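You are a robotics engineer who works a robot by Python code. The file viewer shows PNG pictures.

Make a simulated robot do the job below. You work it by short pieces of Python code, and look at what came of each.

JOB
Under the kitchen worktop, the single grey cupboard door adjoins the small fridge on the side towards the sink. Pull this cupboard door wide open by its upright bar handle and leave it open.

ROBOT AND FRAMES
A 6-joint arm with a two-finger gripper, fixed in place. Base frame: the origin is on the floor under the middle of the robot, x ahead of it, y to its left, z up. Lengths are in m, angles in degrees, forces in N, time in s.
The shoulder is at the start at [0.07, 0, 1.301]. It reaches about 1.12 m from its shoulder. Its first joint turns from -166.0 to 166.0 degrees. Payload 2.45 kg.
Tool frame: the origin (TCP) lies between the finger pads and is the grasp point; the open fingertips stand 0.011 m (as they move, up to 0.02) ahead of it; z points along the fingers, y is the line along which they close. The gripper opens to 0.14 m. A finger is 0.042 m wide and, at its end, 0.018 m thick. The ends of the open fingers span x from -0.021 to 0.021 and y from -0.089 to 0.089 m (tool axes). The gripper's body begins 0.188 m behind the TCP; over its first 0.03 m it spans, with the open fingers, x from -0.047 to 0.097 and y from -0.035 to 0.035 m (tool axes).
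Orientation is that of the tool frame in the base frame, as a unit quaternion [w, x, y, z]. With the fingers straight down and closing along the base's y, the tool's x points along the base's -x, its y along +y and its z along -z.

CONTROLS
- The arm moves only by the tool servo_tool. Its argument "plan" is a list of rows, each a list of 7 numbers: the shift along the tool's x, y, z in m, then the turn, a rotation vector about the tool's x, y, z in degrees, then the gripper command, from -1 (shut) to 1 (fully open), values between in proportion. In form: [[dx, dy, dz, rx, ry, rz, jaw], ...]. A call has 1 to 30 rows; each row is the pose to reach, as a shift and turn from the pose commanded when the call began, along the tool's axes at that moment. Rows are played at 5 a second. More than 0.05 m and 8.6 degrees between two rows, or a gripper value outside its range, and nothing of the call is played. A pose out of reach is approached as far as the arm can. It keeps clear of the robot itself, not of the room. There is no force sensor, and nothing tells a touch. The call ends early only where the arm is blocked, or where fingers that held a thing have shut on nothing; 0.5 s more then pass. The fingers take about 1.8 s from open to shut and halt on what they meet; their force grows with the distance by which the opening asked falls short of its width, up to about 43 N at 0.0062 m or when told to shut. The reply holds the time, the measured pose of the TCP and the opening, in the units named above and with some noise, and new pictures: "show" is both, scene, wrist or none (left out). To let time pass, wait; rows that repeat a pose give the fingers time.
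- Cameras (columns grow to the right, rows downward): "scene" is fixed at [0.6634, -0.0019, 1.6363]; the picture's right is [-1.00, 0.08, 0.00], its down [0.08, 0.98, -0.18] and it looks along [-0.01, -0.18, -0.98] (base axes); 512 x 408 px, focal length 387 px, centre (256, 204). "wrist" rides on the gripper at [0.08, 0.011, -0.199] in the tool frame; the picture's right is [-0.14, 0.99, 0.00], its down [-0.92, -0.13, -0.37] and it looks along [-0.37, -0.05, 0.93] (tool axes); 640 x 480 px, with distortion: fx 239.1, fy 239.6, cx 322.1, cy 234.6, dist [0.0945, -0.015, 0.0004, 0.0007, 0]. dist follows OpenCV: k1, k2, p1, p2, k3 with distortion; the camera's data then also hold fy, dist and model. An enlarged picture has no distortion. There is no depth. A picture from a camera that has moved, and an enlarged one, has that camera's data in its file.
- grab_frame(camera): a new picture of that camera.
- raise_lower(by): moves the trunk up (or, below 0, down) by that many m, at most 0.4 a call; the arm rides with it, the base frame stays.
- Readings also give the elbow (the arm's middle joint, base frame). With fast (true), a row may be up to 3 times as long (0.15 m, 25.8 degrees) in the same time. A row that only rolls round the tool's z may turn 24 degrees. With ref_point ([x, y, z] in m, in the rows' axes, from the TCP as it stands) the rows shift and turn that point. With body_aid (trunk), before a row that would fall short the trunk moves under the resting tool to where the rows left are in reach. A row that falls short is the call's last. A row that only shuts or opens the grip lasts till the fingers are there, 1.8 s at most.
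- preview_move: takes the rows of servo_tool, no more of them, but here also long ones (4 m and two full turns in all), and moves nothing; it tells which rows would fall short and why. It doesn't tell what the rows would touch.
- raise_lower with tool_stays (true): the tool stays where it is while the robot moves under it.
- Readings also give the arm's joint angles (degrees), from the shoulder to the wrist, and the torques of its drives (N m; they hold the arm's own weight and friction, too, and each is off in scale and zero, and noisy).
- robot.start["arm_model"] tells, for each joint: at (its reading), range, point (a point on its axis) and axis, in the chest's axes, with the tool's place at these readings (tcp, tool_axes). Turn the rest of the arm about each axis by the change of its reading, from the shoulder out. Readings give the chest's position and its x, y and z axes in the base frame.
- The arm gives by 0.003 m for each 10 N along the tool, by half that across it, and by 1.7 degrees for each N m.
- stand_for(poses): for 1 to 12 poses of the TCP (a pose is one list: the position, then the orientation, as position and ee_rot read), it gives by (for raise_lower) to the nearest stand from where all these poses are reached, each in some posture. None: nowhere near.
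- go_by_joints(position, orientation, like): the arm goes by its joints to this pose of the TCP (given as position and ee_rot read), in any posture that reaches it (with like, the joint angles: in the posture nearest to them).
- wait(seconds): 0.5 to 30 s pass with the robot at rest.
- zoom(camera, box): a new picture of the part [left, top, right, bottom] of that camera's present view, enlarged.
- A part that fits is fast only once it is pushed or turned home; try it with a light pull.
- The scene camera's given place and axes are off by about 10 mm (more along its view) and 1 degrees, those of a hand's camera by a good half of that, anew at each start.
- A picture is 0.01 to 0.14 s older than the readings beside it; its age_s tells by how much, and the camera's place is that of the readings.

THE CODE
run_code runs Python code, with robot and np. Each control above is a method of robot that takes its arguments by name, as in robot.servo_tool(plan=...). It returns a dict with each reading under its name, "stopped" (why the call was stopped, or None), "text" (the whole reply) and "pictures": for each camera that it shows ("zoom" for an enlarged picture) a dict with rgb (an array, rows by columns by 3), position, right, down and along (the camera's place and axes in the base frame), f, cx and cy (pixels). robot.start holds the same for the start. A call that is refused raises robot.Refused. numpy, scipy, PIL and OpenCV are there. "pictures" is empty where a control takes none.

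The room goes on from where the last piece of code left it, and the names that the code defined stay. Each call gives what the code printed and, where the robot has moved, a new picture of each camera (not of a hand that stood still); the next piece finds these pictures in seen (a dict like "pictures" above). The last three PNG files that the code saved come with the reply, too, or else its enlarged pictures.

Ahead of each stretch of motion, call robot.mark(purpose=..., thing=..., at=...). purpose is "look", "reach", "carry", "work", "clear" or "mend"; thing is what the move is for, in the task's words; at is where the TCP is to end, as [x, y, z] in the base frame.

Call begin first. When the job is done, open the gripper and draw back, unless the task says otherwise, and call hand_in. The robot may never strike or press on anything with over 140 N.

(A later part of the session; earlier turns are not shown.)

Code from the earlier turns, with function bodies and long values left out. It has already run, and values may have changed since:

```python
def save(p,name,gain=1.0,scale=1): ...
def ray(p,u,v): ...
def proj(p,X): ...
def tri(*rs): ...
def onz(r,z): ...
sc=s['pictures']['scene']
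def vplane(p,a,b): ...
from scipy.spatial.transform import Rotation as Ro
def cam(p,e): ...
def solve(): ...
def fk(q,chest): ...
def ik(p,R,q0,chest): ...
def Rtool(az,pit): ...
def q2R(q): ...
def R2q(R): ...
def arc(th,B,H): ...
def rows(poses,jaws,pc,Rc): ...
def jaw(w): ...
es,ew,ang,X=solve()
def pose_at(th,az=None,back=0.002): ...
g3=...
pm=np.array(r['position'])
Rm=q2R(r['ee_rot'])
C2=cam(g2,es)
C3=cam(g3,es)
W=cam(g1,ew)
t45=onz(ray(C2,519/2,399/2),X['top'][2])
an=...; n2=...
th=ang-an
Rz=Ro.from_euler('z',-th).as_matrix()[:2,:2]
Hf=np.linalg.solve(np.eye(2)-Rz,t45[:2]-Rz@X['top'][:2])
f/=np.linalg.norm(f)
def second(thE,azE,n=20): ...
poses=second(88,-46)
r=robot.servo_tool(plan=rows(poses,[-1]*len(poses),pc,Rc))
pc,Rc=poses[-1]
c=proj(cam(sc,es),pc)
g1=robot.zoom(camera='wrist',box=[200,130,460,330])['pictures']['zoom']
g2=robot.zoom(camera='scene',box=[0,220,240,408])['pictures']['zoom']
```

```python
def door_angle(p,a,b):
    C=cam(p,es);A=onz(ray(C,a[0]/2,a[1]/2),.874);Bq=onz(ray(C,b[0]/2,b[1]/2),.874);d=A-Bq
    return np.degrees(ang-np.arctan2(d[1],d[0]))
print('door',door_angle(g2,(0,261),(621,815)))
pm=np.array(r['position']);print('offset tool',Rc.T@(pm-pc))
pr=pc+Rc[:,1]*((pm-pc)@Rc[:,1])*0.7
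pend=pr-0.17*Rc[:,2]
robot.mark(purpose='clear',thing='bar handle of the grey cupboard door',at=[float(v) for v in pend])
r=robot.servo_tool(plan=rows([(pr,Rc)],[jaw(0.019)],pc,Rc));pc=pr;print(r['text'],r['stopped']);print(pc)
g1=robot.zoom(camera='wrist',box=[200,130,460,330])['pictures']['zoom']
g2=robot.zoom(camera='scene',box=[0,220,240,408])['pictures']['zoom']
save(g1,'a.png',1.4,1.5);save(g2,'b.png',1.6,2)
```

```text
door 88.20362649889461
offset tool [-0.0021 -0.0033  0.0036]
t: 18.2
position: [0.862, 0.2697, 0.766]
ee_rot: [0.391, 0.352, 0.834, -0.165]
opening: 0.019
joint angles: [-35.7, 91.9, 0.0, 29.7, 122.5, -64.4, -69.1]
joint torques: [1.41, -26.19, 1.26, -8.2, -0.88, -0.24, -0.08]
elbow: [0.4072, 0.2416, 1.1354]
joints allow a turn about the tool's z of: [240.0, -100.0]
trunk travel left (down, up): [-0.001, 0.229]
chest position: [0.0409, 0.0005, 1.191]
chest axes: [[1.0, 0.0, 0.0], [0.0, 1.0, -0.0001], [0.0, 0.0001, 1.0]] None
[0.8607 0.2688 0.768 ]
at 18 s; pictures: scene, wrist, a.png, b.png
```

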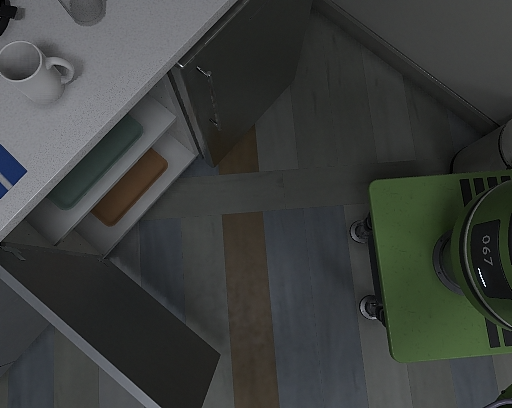

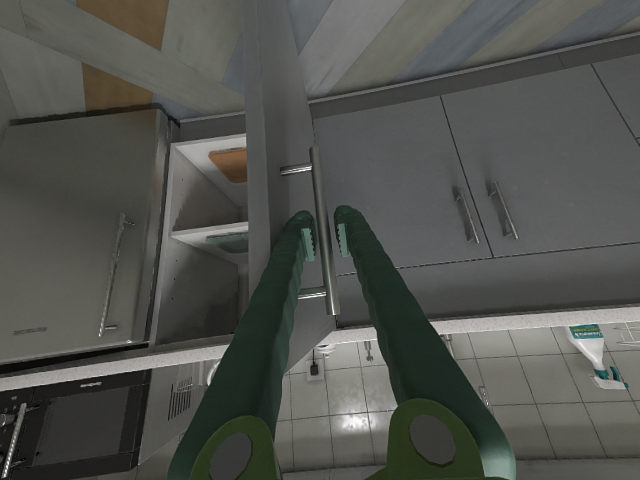

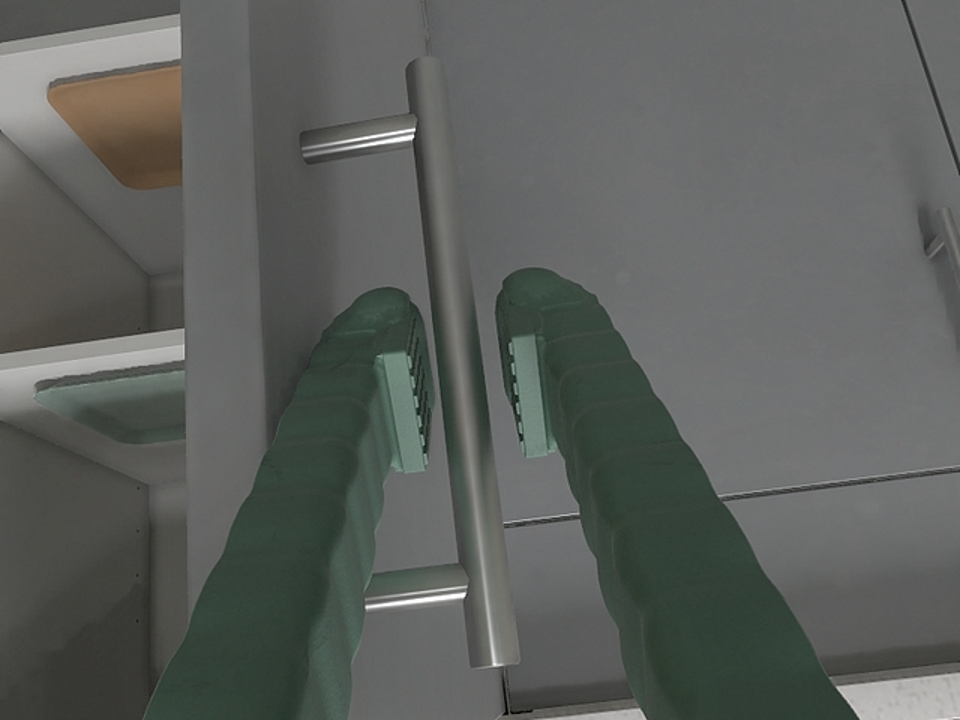

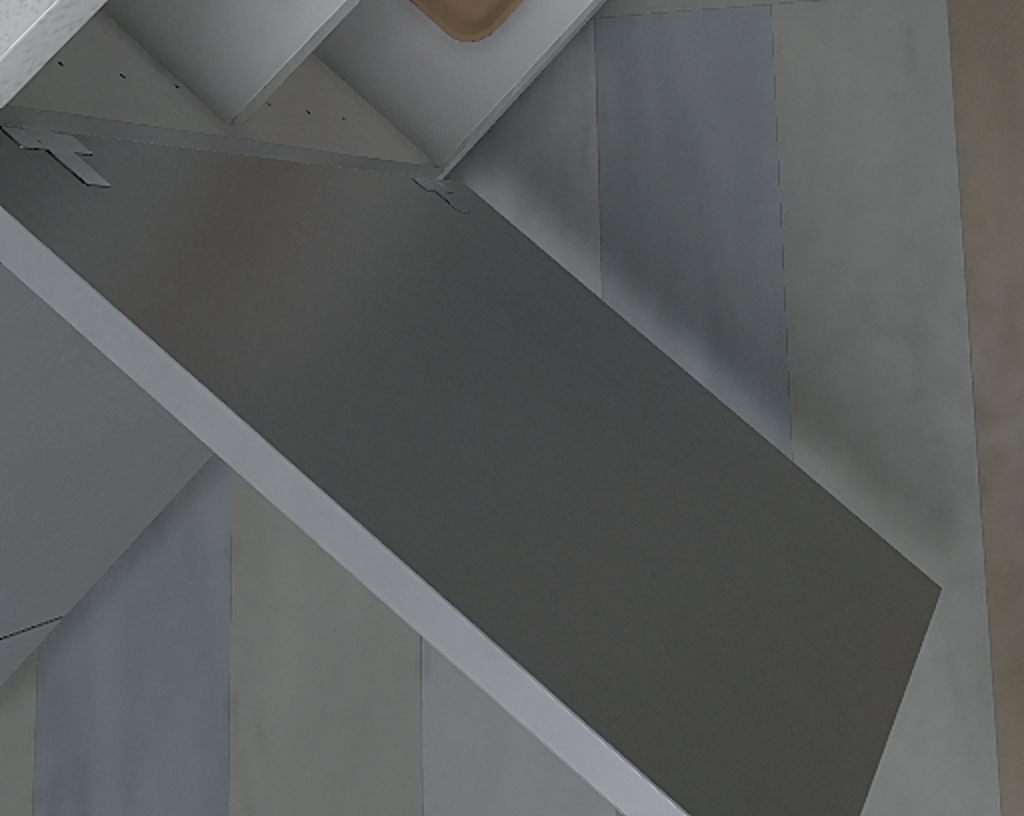

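```python
ds=[.006,.018,.036,.058,.082,.106,.13,.152,.172,.19,.204,.214,.22]
js=[jaw(.019)]*7+[jaw(w) for w in(.04,.06,.08,.10,.12,.14)];js[-1]=1.0
plan=[[0,0,-d,0,0,0,j] for d,j in zip(ds,js)]
pv=robot.preview_move(plan=plan)['text'];print(pv)
if 'every row is in reach' in pv:
    robot.mark(purpose='clear',thing='bar handle of the grey cupboard door',at=[float(v) for v in pc-0.22*Rc[:,2]])
    r=robot.servo_tool(plan=plan);print(r['text'],r['stopped'])
    import time;time.sleep(2)
    g2=robot.zoom(camera='scene',box=[0,220,240,408])['pictures']['zoom'];save(g2,'b.png',1.6,2)
```

```text
every row is in reach
t: 21.4
position: [0.743, 0.3909, 0.9077]
ee_rot: [0.388, 0.353, 0.835, -0.164]
opening: 0.1402
joint angles: [-48.5, 72.2, 0.0, 49.3, 127.2, -73.2, -62.6]
joint torques: [0.01, -24.89, 1.06, -8.12, -0.7, -0.53, -0.07]
elbow: [0.338, 0.306, 1.2787]
joints allow a turn about the tool's z of: [230.0, -110.0]
trunk travel left (down, up): [-0.001, 0.229]
chest position: [0.0407, 0.0004, 1.191]
chest axes: [[1.0, 0.0, 0.0001], [0.0, 1.0, 0.0], [-0.0001, 0.0, 1.0]] None
at 21 s; pictures: scene, wrist, b.png
```

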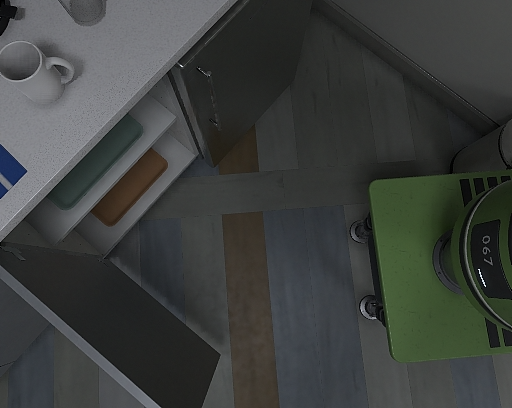

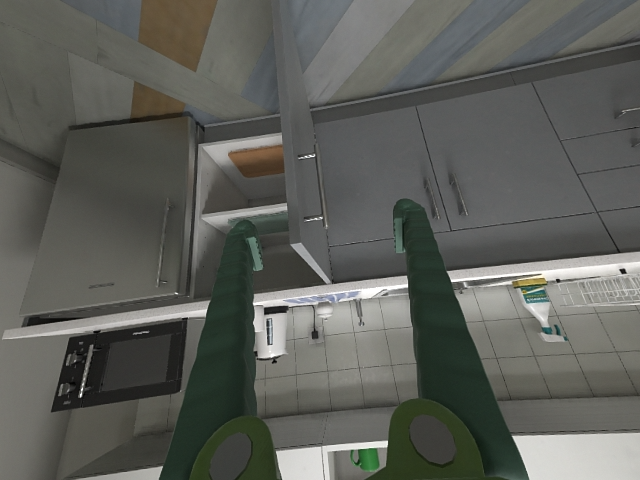

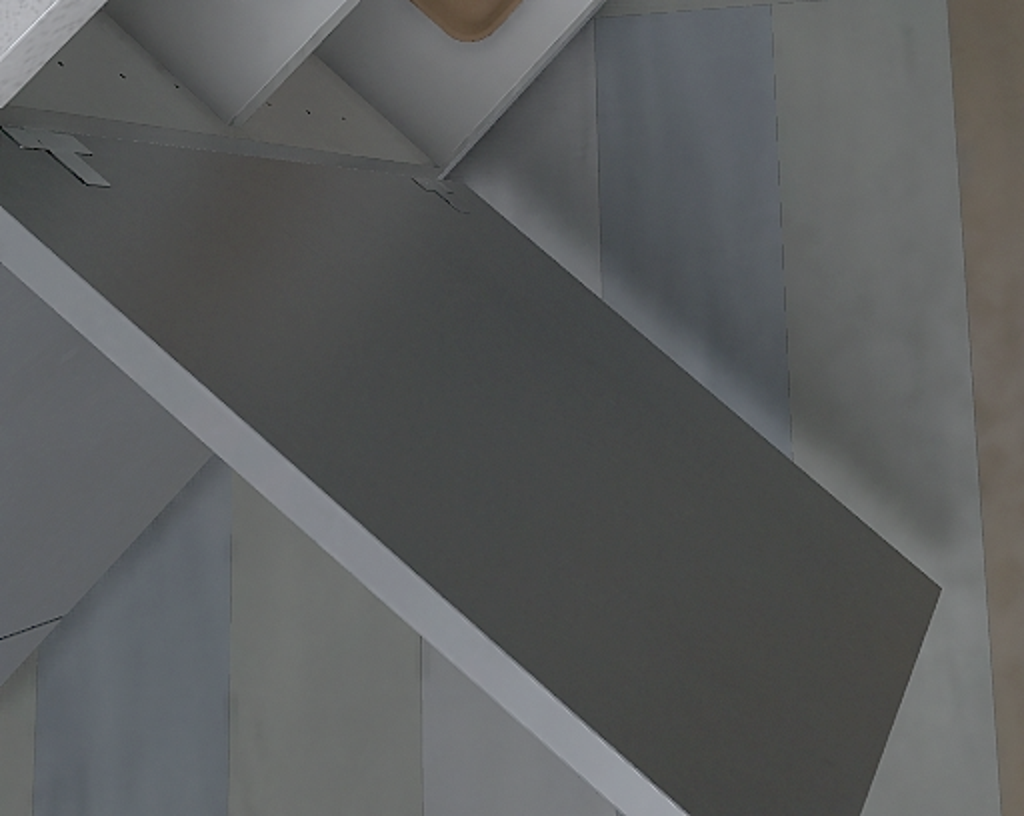

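Request:
hand_in()

```text
Handed in.
```

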